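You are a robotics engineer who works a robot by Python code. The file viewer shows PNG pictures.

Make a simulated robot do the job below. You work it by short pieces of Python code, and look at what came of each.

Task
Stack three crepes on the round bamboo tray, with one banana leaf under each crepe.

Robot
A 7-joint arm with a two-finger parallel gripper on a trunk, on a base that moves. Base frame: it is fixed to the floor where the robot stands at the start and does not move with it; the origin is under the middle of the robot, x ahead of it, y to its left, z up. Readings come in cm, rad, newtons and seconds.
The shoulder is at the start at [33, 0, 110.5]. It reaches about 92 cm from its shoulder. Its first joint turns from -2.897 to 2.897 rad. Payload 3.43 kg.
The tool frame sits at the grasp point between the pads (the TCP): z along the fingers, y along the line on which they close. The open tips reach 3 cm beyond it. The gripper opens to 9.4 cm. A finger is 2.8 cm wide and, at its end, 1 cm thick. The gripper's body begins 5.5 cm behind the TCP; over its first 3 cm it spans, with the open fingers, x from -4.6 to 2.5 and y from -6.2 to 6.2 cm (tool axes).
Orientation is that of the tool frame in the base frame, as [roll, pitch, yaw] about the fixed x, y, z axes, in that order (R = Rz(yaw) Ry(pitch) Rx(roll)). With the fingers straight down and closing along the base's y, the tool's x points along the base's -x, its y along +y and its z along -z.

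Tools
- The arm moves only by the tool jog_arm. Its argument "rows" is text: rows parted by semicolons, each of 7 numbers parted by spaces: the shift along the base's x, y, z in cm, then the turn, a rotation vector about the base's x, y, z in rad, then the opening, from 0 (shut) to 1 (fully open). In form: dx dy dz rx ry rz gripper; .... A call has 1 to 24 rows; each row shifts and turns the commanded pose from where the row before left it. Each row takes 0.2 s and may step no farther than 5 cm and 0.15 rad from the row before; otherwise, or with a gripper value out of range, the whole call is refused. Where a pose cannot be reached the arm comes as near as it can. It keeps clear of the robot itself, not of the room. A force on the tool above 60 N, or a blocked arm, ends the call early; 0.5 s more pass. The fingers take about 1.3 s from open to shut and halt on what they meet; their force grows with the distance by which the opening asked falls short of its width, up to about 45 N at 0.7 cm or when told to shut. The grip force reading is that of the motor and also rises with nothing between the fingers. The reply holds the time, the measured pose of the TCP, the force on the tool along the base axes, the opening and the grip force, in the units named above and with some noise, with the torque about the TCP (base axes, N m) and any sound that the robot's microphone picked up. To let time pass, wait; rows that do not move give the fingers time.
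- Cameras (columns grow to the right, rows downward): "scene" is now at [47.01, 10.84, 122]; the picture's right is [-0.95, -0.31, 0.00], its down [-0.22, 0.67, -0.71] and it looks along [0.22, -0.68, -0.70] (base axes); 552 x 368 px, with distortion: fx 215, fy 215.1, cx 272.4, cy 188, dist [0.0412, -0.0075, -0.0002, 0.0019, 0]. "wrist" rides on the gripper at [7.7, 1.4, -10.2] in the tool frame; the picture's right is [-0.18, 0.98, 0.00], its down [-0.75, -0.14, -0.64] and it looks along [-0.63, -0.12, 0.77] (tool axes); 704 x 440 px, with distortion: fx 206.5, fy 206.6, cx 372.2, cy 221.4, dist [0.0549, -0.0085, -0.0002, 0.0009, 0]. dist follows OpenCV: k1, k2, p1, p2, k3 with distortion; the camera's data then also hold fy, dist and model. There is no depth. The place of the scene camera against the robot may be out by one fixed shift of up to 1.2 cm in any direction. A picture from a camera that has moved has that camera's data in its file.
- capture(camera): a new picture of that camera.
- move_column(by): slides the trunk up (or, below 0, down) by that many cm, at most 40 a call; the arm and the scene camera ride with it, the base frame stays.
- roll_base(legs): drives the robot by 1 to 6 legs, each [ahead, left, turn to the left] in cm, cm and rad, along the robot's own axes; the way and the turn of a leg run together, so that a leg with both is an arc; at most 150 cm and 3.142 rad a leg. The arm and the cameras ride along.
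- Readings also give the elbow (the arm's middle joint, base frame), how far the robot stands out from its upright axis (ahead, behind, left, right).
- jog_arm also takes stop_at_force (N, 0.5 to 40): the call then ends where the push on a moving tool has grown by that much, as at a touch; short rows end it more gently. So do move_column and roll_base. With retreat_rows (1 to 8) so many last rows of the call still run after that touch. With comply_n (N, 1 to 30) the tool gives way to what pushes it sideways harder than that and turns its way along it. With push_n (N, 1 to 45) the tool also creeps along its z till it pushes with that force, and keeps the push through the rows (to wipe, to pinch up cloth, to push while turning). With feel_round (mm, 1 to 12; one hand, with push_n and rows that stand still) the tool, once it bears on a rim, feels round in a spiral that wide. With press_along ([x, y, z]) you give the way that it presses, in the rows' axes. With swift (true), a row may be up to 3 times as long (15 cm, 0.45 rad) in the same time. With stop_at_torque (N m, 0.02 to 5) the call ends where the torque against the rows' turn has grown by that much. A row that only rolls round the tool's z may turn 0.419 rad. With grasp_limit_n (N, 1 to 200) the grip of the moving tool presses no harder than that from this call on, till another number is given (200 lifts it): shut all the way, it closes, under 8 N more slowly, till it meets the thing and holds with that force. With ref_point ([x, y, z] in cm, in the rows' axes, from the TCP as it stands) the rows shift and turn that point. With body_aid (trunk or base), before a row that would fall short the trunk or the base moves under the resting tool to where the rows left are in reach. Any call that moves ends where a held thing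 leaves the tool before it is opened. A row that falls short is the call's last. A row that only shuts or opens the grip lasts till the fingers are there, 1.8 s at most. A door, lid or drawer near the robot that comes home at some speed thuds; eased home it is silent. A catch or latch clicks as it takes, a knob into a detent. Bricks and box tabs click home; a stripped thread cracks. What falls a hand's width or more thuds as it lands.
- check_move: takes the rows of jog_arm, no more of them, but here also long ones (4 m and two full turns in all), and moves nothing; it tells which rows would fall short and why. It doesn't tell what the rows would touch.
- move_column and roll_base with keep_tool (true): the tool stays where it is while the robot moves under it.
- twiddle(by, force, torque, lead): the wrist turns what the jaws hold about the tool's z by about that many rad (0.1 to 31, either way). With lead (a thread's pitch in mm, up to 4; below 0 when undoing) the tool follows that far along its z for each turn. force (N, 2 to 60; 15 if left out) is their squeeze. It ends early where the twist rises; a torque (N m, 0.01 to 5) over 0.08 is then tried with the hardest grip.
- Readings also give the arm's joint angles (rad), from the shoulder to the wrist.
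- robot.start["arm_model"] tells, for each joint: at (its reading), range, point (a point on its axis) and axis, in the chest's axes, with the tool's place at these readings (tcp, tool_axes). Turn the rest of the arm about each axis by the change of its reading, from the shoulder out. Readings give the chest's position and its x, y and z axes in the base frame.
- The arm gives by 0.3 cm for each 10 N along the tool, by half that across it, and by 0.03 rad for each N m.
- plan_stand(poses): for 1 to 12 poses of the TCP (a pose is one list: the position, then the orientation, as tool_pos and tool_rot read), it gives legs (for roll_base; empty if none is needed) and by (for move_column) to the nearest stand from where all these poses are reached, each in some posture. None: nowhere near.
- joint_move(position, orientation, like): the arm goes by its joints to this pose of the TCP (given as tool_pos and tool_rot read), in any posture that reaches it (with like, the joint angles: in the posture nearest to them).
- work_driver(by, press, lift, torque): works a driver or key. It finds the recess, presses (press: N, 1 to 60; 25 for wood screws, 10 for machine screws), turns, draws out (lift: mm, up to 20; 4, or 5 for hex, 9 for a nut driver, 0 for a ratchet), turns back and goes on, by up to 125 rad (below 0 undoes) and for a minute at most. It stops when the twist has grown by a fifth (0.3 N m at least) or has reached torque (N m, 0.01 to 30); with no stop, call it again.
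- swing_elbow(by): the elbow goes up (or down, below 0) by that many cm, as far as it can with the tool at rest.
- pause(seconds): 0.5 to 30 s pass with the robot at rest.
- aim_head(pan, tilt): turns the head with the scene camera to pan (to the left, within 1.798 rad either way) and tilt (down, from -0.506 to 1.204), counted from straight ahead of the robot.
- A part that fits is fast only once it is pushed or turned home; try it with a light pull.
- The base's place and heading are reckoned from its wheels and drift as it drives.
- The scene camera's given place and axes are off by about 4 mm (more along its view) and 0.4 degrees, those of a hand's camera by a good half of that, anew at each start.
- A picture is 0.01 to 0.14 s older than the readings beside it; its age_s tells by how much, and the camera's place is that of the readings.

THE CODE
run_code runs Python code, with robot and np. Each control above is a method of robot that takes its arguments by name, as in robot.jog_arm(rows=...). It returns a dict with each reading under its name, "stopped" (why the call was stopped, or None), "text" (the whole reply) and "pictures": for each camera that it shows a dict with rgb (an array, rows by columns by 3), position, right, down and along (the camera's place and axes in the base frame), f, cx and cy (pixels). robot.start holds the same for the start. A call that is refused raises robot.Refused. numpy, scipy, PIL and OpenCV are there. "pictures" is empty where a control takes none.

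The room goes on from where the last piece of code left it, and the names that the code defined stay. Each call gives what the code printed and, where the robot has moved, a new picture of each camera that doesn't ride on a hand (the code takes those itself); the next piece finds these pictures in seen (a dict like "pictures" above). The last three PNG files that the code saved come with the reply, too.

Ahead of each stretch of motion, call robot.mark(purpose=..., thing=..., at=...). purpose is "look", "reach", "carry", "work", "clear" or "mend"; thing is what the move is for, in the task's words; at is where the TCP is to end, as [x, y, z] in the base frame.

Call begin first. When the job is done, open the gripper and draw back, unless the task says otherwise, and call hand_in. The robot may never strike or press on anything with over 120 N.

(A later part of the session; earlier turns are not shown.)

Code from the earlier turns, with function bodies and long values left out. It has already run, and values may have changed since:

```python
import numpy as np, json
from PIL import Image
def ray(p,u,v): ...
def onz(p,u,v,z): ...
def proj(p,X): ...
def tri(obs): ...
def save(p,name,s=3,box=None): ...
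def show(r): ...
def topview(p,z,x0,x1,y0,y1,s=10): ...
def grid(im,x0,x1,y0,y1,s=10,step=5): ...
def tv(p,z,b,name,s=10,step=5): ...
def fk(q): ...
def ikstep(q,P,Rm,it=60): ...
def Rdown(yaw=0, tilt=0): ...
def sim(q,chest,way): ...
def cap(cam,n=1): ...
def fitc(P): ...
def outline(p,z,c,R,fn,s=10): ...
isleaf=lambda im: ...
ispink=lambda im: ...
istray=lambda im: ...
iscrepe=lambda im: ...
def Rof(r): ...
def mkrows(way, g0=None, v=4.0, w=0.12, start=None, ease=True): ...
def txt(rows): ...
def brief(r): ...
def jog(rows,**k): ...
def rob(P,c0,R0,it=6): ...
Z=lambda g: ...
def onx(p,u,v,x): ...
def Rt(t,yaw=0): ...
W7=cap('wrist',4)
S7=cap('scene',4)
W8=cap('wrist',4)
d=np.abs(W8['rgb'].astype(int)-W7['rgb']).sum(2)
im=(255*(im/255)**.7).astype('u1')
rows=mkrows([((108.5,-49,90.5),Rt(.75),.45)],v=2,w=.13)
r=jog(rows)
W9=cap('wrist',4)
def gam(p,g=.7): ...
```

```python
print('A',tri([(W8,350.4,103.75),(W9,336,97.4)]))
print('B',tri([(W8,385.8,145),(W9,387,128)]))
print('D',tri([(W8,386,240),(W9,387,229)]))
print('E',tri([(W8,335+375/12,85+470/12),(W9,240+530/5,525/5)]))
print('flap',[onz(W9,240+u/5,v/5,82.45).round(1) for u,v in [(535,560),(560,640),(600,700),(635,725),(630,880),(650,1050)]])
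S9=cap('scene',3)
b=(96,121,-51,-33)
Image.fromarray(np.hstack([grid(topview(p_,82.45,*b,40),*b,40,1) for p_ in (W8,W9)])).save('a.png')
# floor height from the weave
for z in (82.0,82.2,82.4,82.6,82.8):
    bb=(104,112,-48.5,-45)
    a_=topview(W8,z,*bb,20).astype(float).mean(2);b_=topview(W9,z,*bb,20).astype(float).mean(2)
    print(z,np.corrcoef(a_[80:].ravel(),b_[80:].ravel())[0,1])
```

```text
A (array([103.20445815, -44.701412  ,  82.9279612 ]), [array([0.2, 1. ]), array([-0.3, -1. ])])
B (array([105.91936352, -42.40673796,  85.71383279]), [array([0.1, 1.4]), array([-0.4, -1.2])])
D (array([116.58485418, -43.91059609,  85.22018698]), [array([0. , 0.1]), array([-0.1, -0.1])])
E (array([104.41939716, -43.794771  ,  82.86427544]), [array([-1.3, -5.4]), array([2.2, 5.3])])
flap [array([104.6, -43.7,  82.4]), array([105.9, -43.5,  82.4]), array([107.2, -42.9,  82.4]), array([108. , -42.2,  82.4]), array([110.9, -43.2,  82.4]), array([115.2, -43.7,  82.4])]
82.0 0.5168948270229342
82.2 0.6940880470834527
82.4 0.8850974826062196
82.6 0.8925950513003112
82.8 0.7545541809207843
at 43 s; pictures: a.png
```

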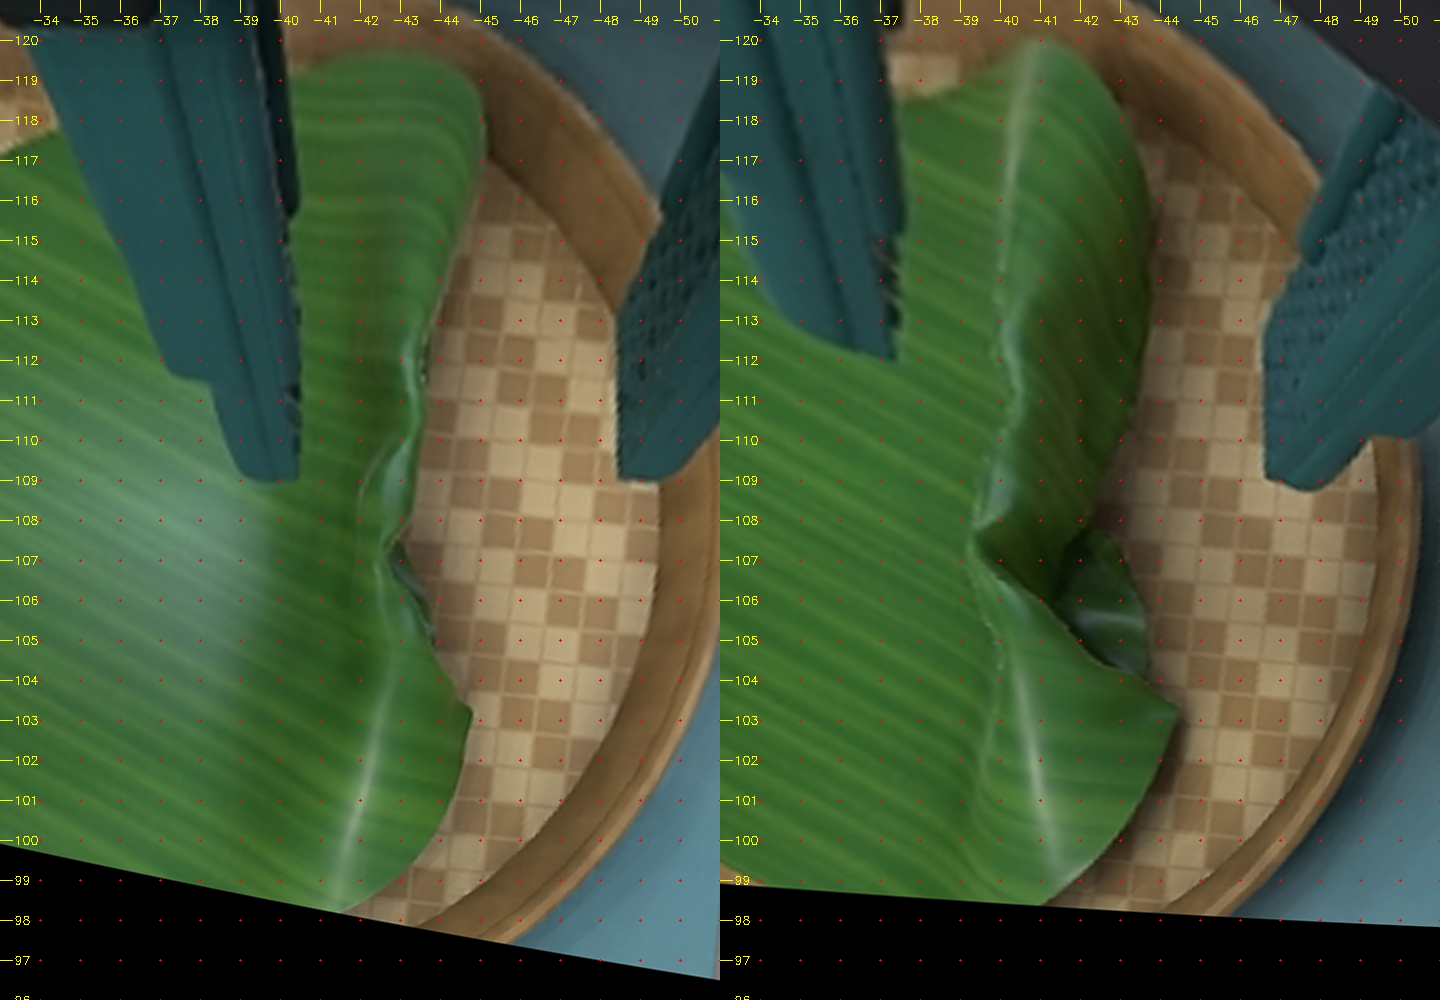

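```python
robot.mark(purpose='mend',thing='banana leaf',at=[105.3,-41.4,85.6])
r=jog(mkrows([((106.2,-43.5,90.8),Rt(.2),.33),((105.3,-41.45,89.3),Rt(0),.32)],v=2,w=.13))
W10=cap('wrist',1);save(gam(W10),'a.png',5,(240,0,520,260))
print(r['tool_pos'])
r=jog(mkrows([((105.3,-41.45,86.3),Rt(0),.32)],v=1.0))
r=jog([np.r_[0,0,-0.1,0,0,0,.32]]*12,stop_at_force=2.5)
W10=cap('wrist',1);save(gam(W10),'b.png',5,(240,0,520,260))
```

```text
t 44.8 pos [105.27, -41.6, 89.4] rot [-3.138, -0.005, -3.137] F [0.4, -0.1, -0.3] T [0.01, 0.01, -0.03] open 3.54 gf 0.0 elbow [72.59, -50.33, 112.82] stop None
   > joints allow a turn about the tool's z of: [2.443, -3.491]
[105.27, -41.6, 89.4]
t 46.3 pos [105.26, -41.28, 86.27] rot [-3.137, 0.003, 3.14] F [-0.3, -0.8, 0.9] T [-0.03, -0.01, -0.06] open 3.01 gf 0.2 elbow [72.4, -50.27, 110.6] stop None
   > joints allow a turn about the tool's z of: [2.443, -3.491]
t 48.5 pos [105.29, -41.46, 86.0] rot [-3.137, 0.003, 3.14] F [-0.1, -0.1, 1.0] T [-0.02, 0.05, 0.01] open 3.01 gf 0.1 elbow [72.43, -50.33, 110.76] stop stopped in row 7: the force on the tool changed by as much as was asked; the commanded pose now lies on the row's line, as far along as the tool got
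   > joints allow a turn about the tool's z of: [2.443, -3.491]
   > stopped in row 7: the force on the tool changed by as much as was asked; the commanded pose now lies on the row's line, as far along as the tool got
at 48 s; pictures: scene, a.png, b.png
```

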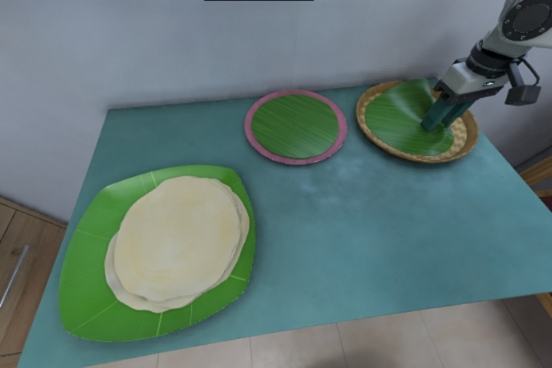

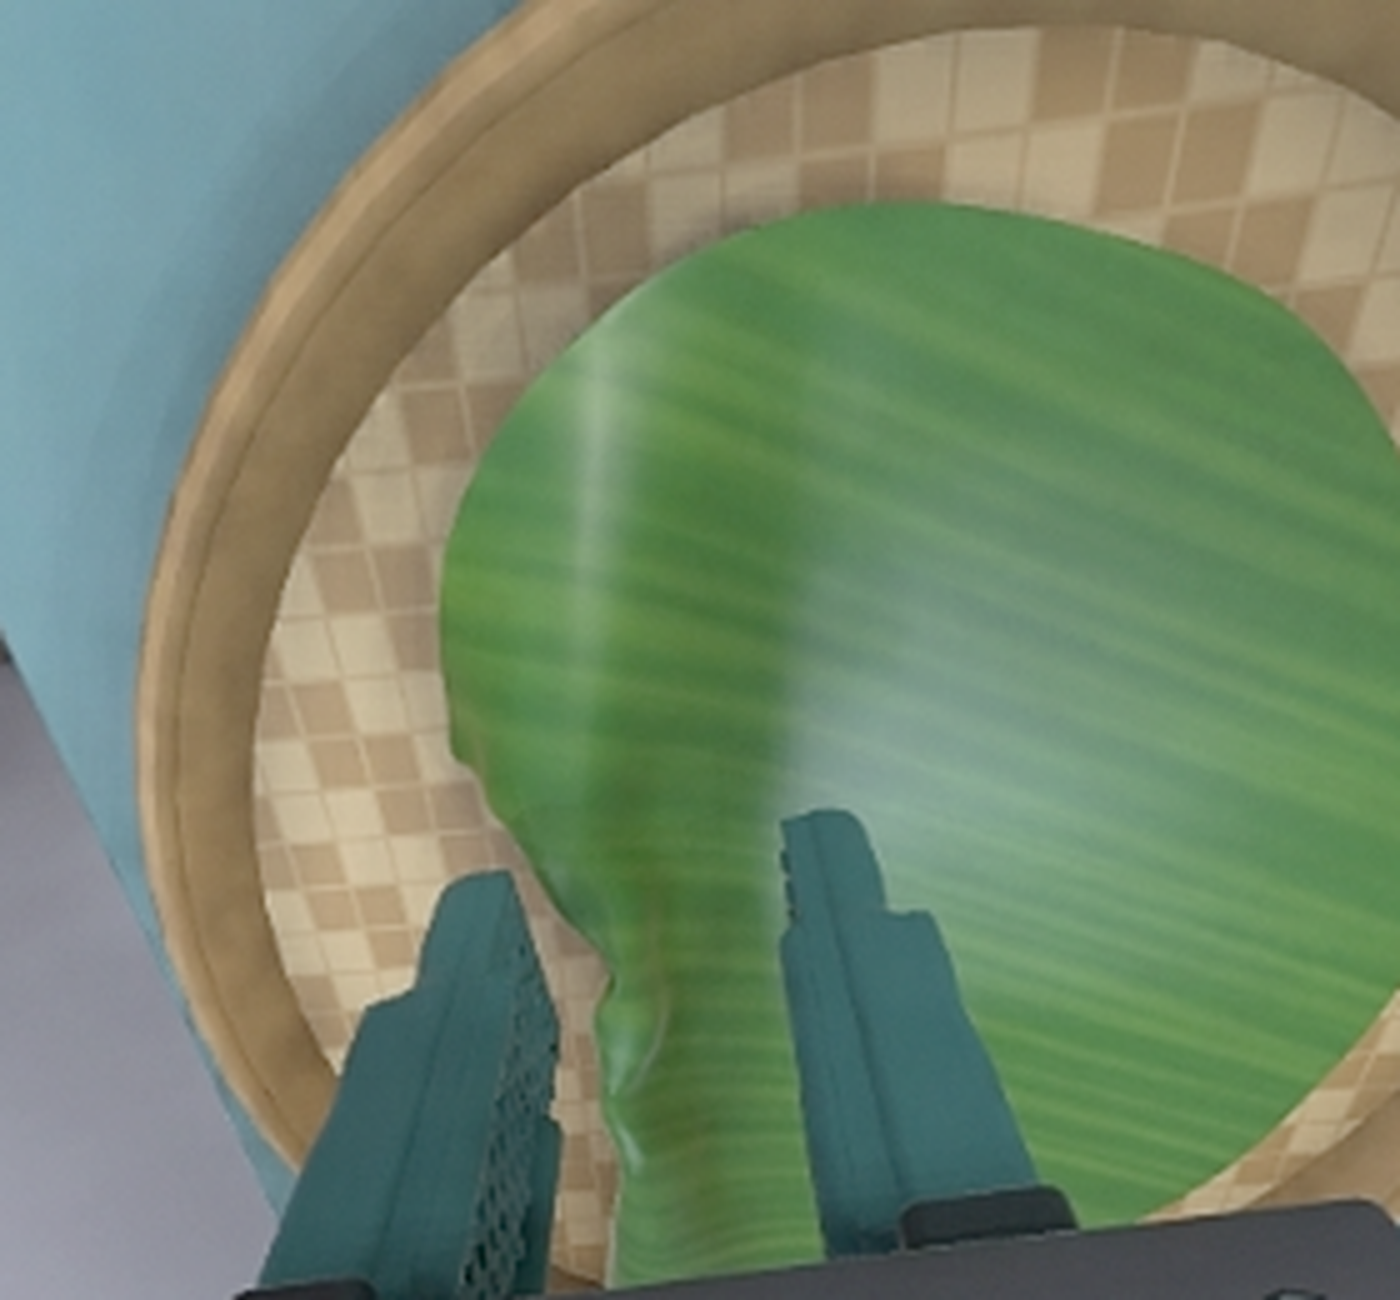

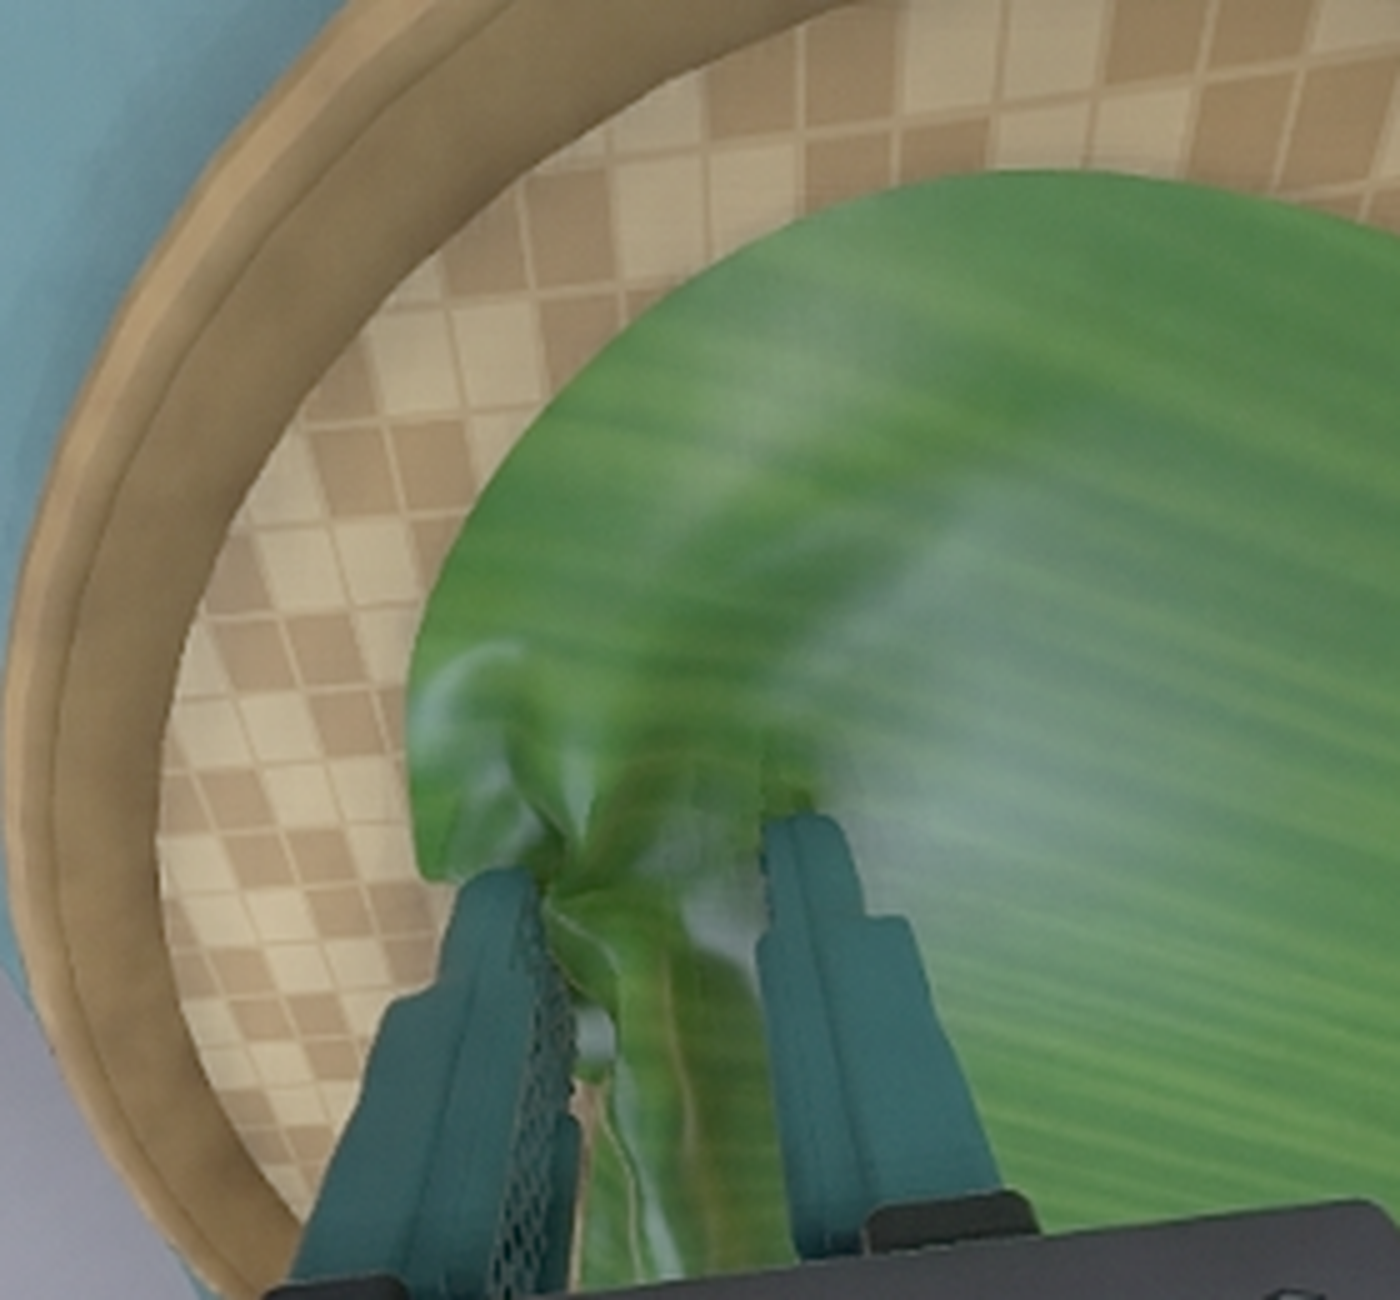

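```python
rows=[Z(.32)]*2+[np.r_[0,-.25 if i>0 else 0,0,0,0,0,min(.32+.055*(i+1),.74)] for i in range(9)]
r=jog(rows,push_n=3)
W10=cap('wrist',1);save(gam(W10),'b.png',5,(240,0,520,260))
S10=cap('scene',2);save(S10,'c.png',8,(345,60,505,180))
```

```text
t 51.4 pos [105.29, -43.14, 85.54] rot [3.132, 0.002, 3.141] F [-0.3, 1.1, 3.7] T [0.2, -0.02, -0.05] open 6.91 gf 0.5 elbow [71.76, -50.6, 109.98] stop None
   > joints allow a turn about the tool's z of: [2.443, -3.491]
at 51 s; pictures: scene, b.png, c.png
```

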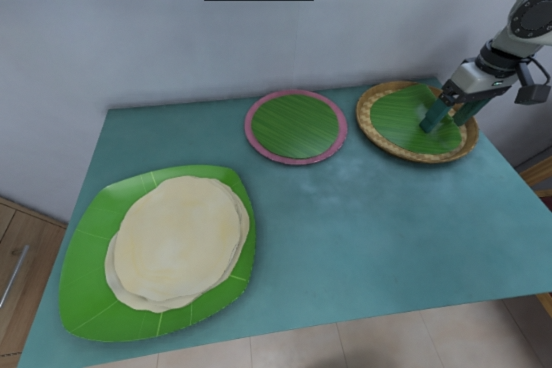

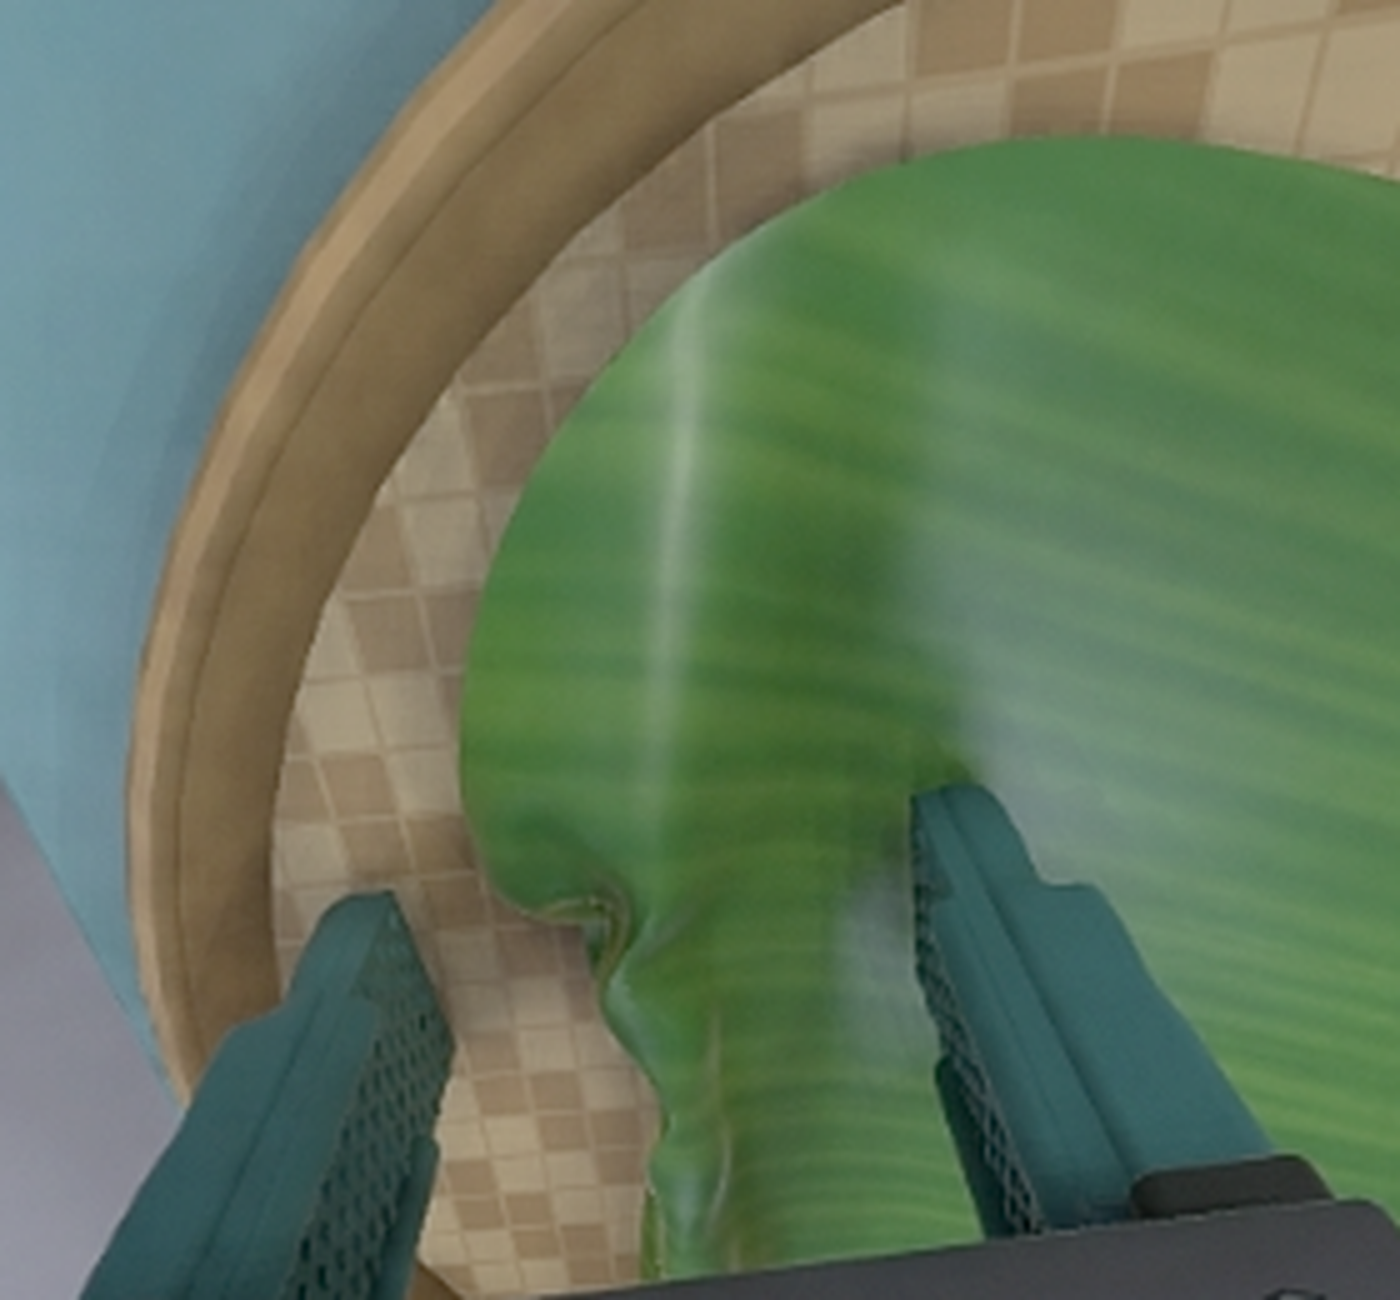

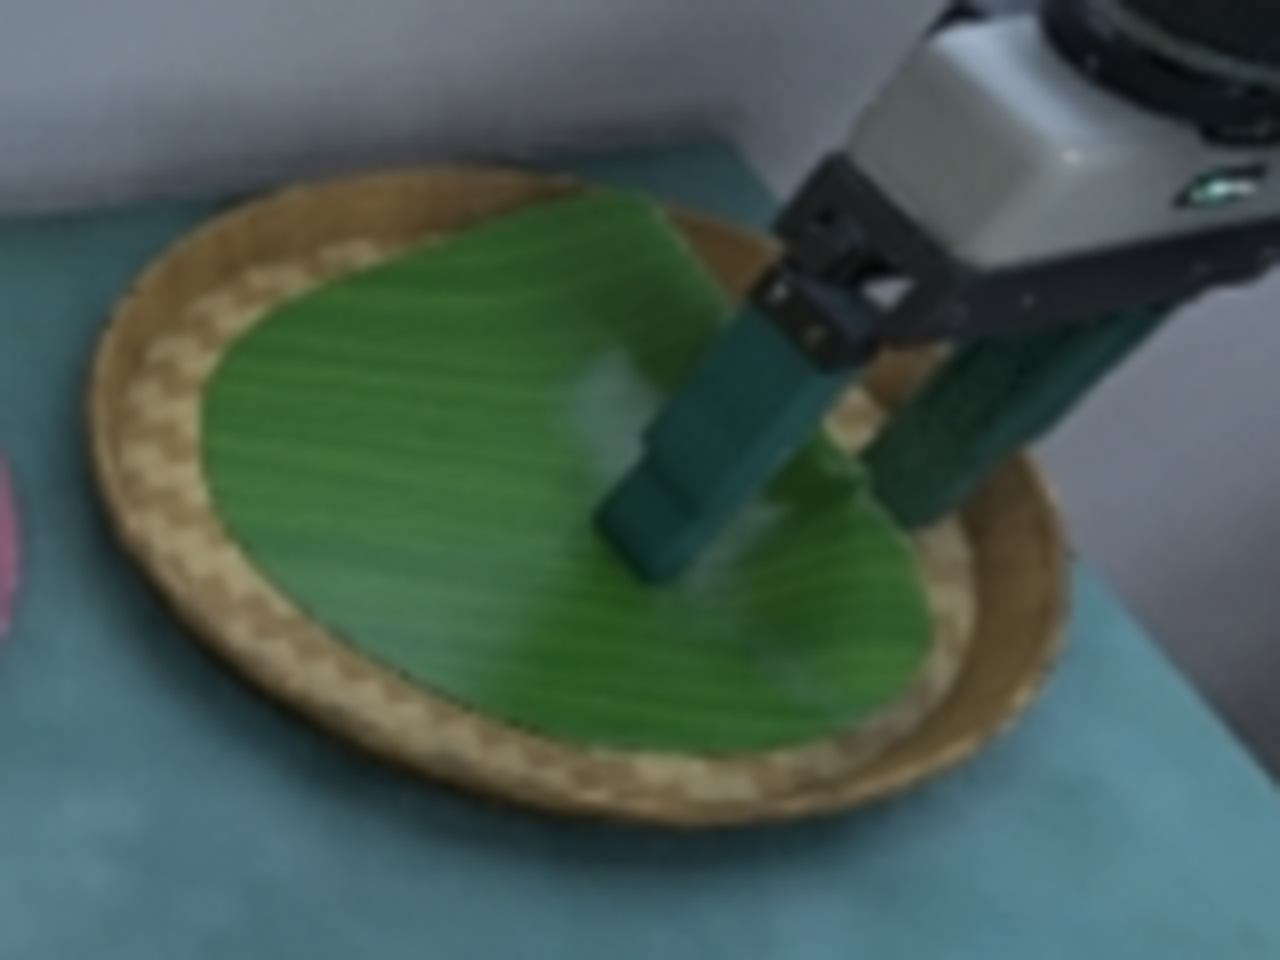

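```python
robot.mark(purpose='mend',thing='banana leaf',at=[108.8,-43.6,86.8])
r=jog(mkrows([((105.6,-43.3,88.3),Rt(0),.7),((108.8,-43.8,89.7),Rt(0),.4)],v=1.6))
W11=cap('wrist',3);save(gam(W11),'b.png',5,(240,0,520,260))
S11=cap('scene',2);save(S11,'c.png',8,(345,60,505,180))
b=(96,121,-51,-26)
Image.fromarray(np.hstack([grid(topview(W11,z,*b,30),*b,30,1) for z in (82.6,85.5)])).save('a.png')
```

```text
t 53.0 pos [108.83, -43.87, 89.64] rot [-3.133, -0.001, -3.141] F [0.7, -0.4, -0.6] T [-0.05, -0.03, -0.01] open 5.41 gf 0.0 elbow [75.03, -49.23, 112.25] stop None
   > joints allow a turn about the tool's z of: [2.443, -3.316]
at 54 s; pictures: scene, b.png, c.png, a.png
```

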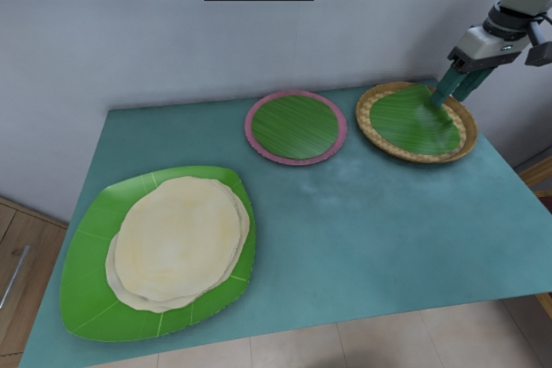

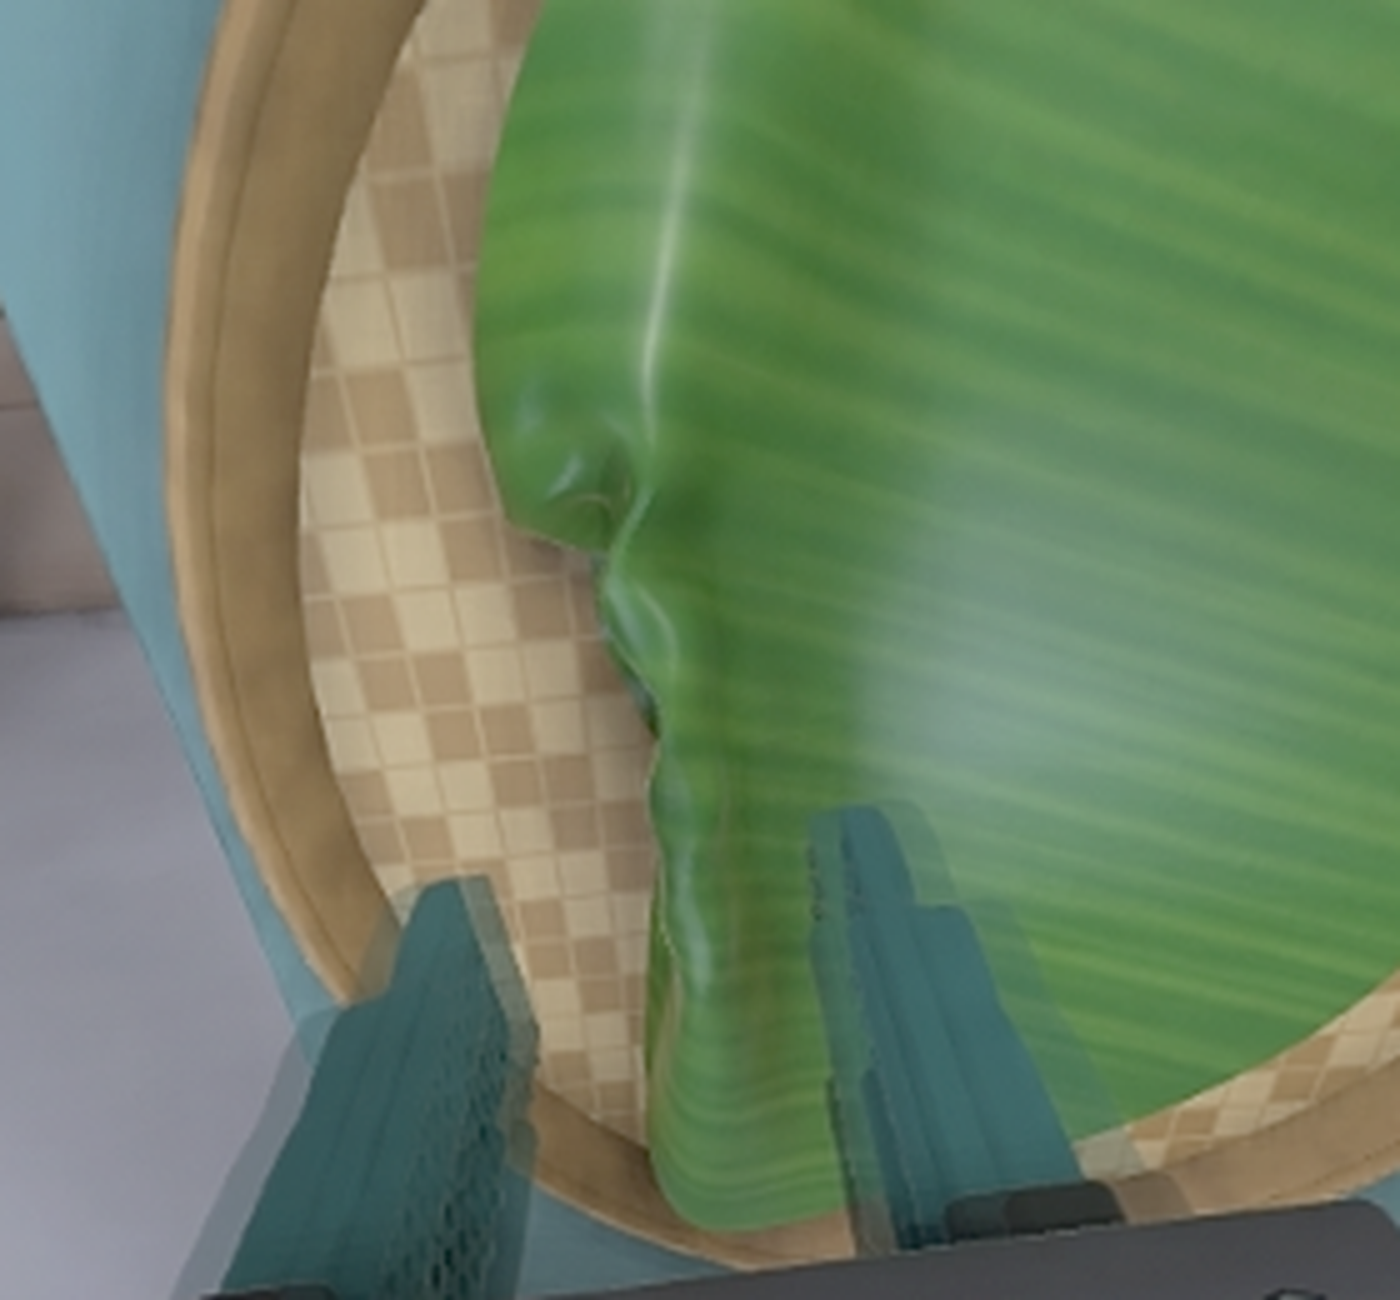

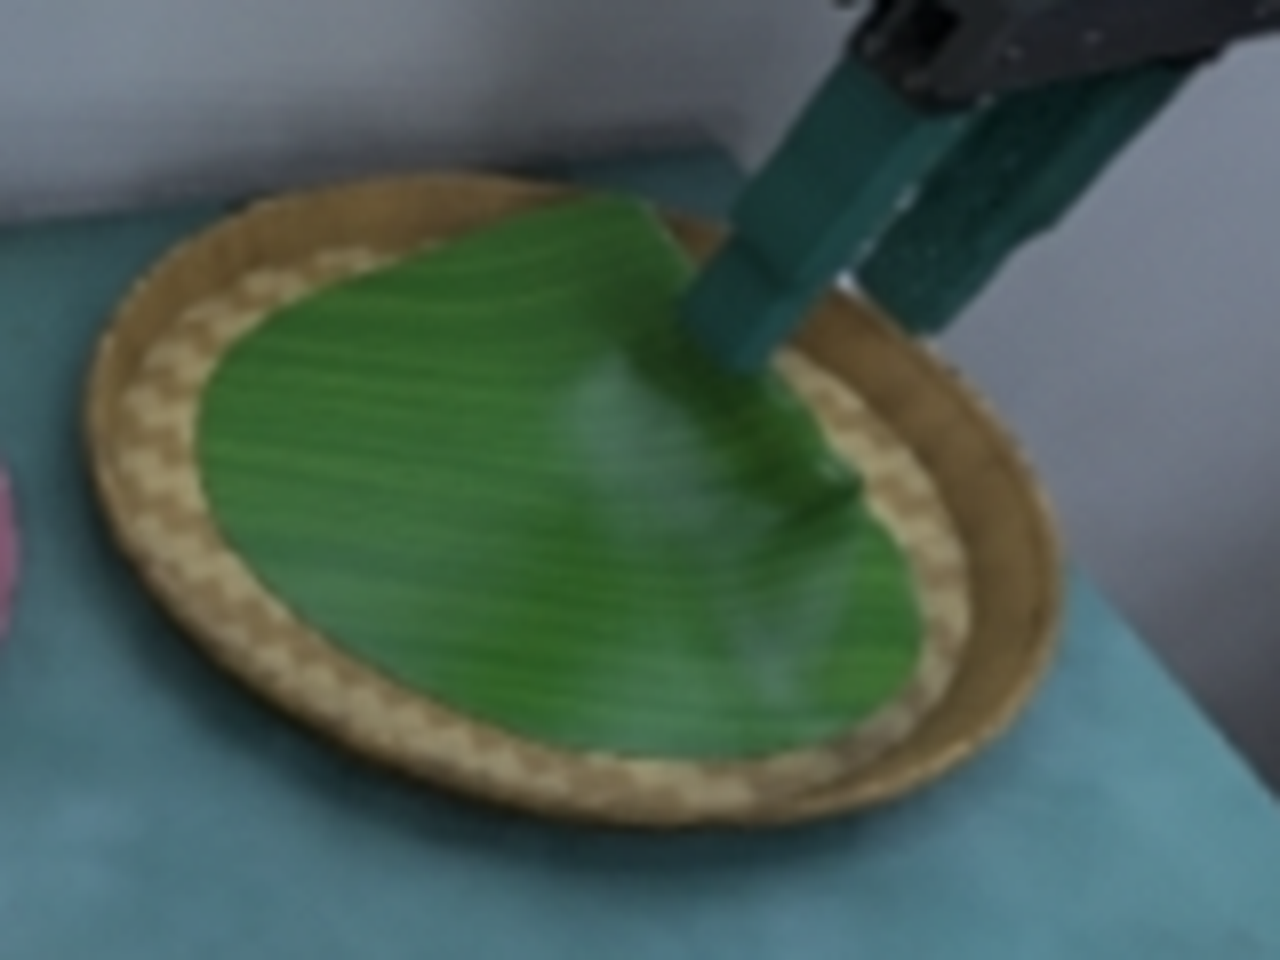

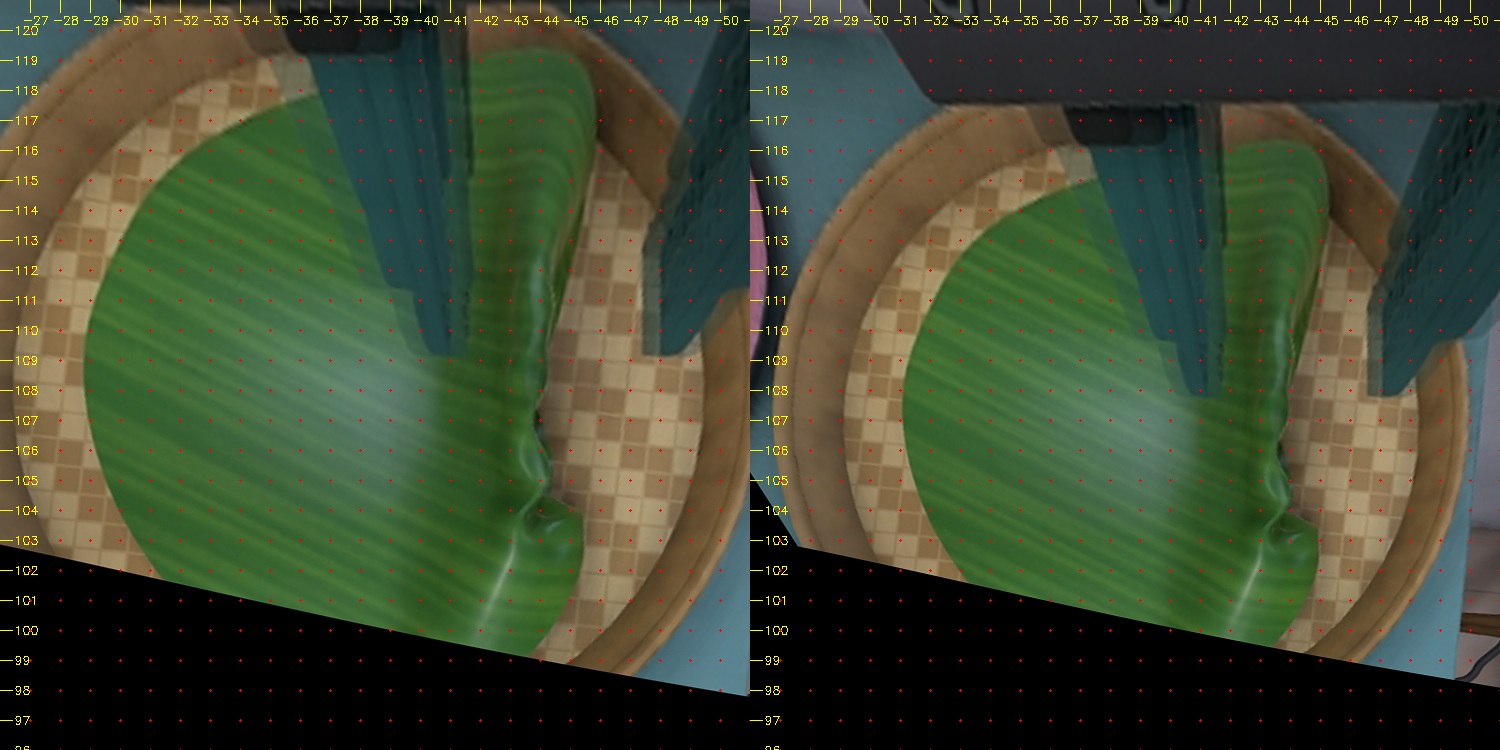

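```python
r=jog(mkrows([((108.5,-43.4,87.1),Rt(0),.25)],v=1.0))
r=jog([Z(0)]*2,grasp_limit_n=6)
def tipT(tip,R): return np.array(tip,float)-3*R[:,2]
r=jog(mkrows([(tipT((108.5,-43.3,86.3),Rt(-.1)),Rt(-.1),0),(tipT((108.5,-43.2,86.8),Rt(-.6)),Rt(-.6),0)],v=1.0,w=.11))
W12=cap('wrist',1);save(gam(W12),'b.png',5,(240,0,520,260))
S12=cap('scene',2);save(S12,'c.png',8,(345,60,505,180))
```

```text
t 55.1 pos [108.37, -43.4, 87.05] rot [3.141, -0.002, 3.136] F [-0.2, -0.7, 0.0] T [-0.01, -0.02, 0.01] open 2.3 gf 0.1 elbow [74.58, -49.02, 110.6] stop None
   > joints allow a turn about the tool's z of: [2.443, -3.491]
t 57.1 pos [108.41, -43.4, 87.01] rot [3.141, -0.003, 3.136] F [-0.1, 0.7, 0.1] T [-0.02, 0.0, 0.01] open 0.3 gf 5.8 elbow [74.85, -49.37, 110.67] stop None
   > mean force: [-0.15, 0.02, 0.2]
   > joints allow a turn about the tool's z of: [2.443, -3.491]
t 59.1 pos [108.58, -41.53, 89.48] rot [-2.546, 0.003, -3.14] F [-0.1, 1.1, 0.1] T [0.01, -0.01, -0.03] open 0.3 gf 5.5 elbow [79.8, -46.53, 115.67] stop None
   > joints allow a turn about the tool's z of: [2.269, -3.84]
at 59 s; pictures: scene, b.png, c.png
```

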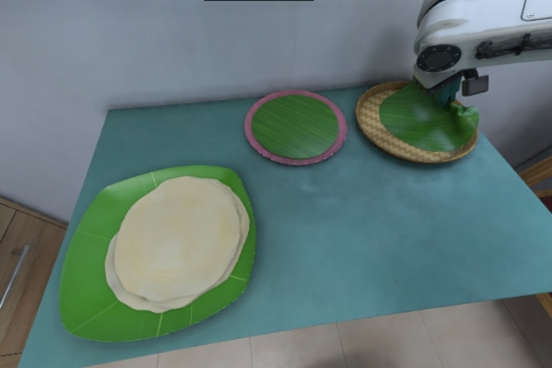

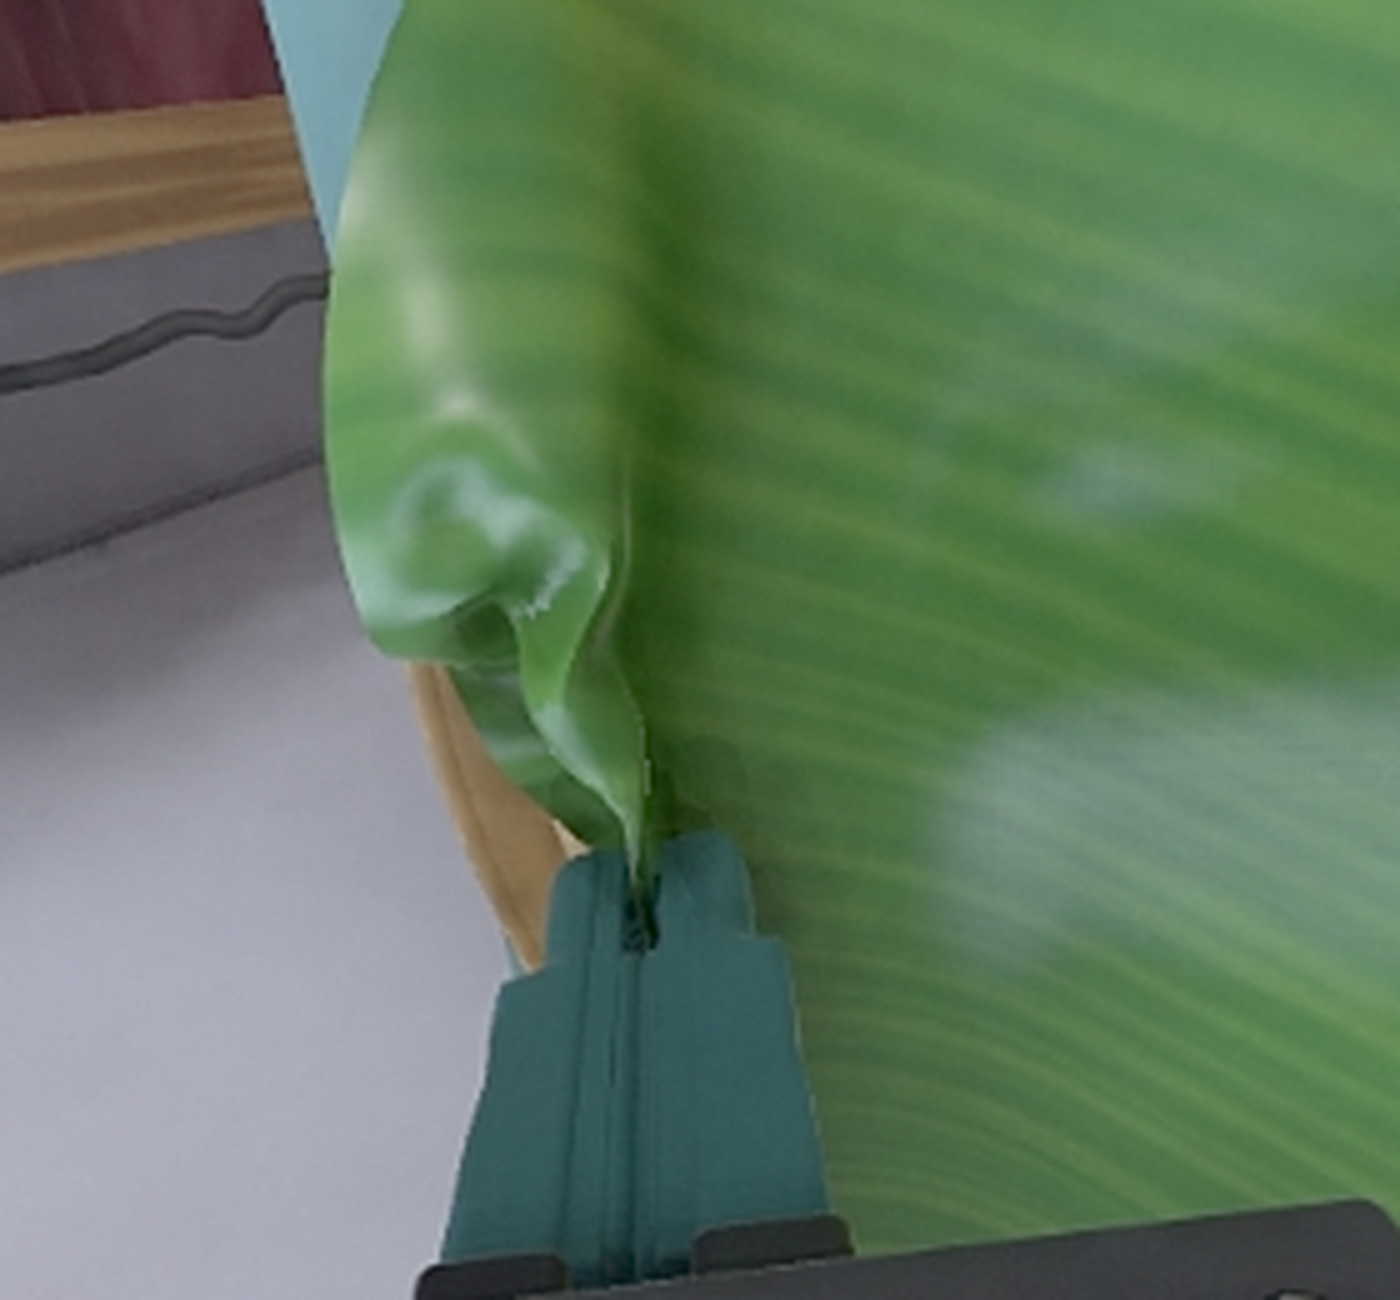

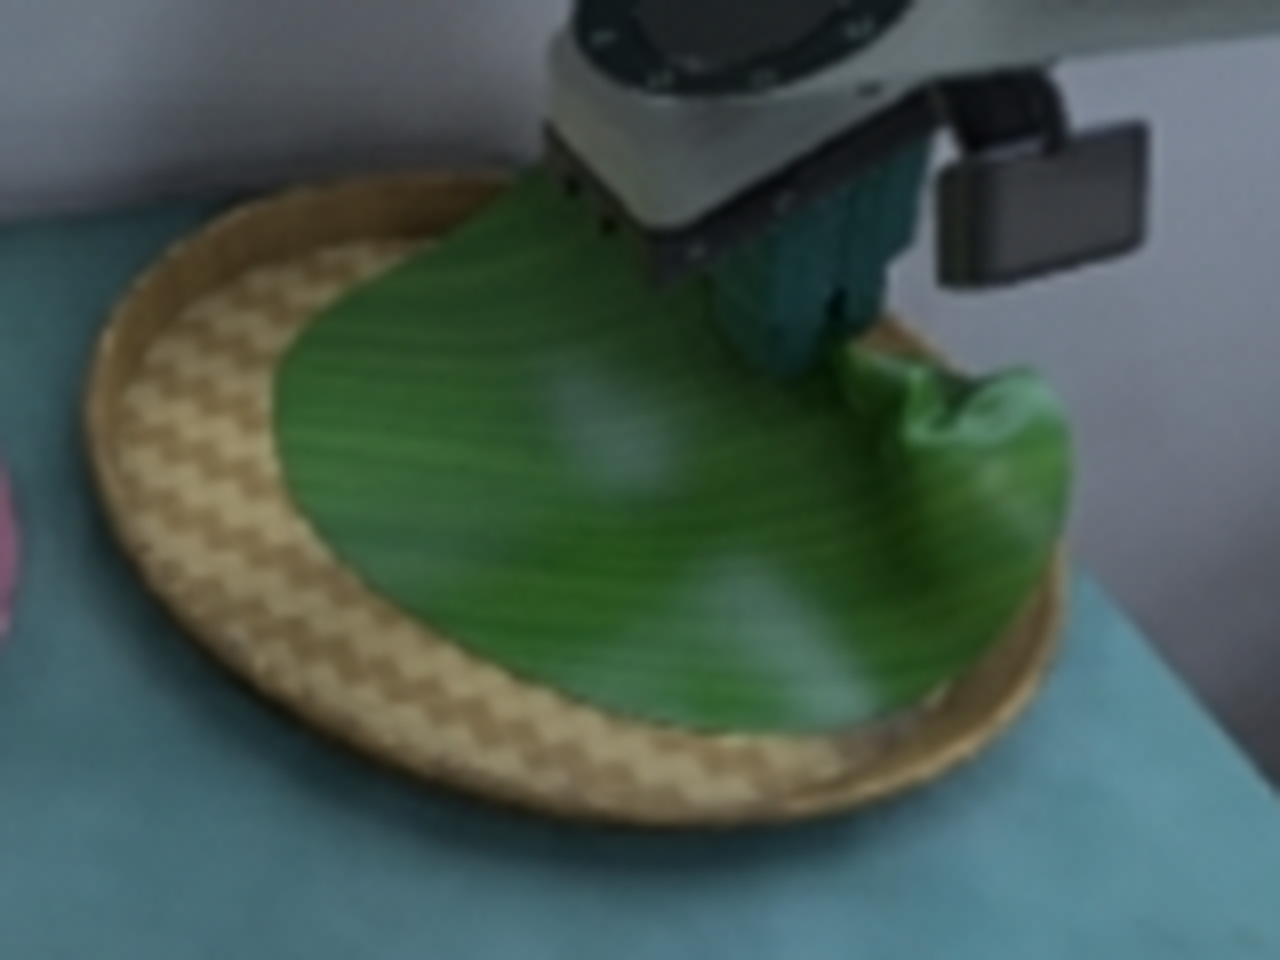

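```python
r=jog(mkrows([(tipT((108.5,-42.2,84.4),Rt(-.6)),Rt(-.6),0),(tipT((108.5,-41.5,83.6),Rt(-.35)),Rt(-.35),0),(tipT((108.5,-41.2,83.3),Rt(0)),Rt(0),0)],v=.8,w=.09),stop_at_force=6)
W12=cap('wrist',1);save(gam(W12),'b.png',5,(240,0,520,260))
S12=cap('scene',2);save(S12,'c.png',8,(345,60,505,180))
```

```text
t 62.3 pos [108.46, -41.18, 86.37] rot [-3.14, 0.002, -3.141] F [0.2, 0.8, 1.8] T [-0.02, -0.01, 0.02] open 0.31 gf 6.5 elbow [75.16, -49.12, 110.43] stop None
   > joints allow a turn about the tool's z of: [2.443, -3.491]
at 62 s; pictures: scene, b.png, c.png
```

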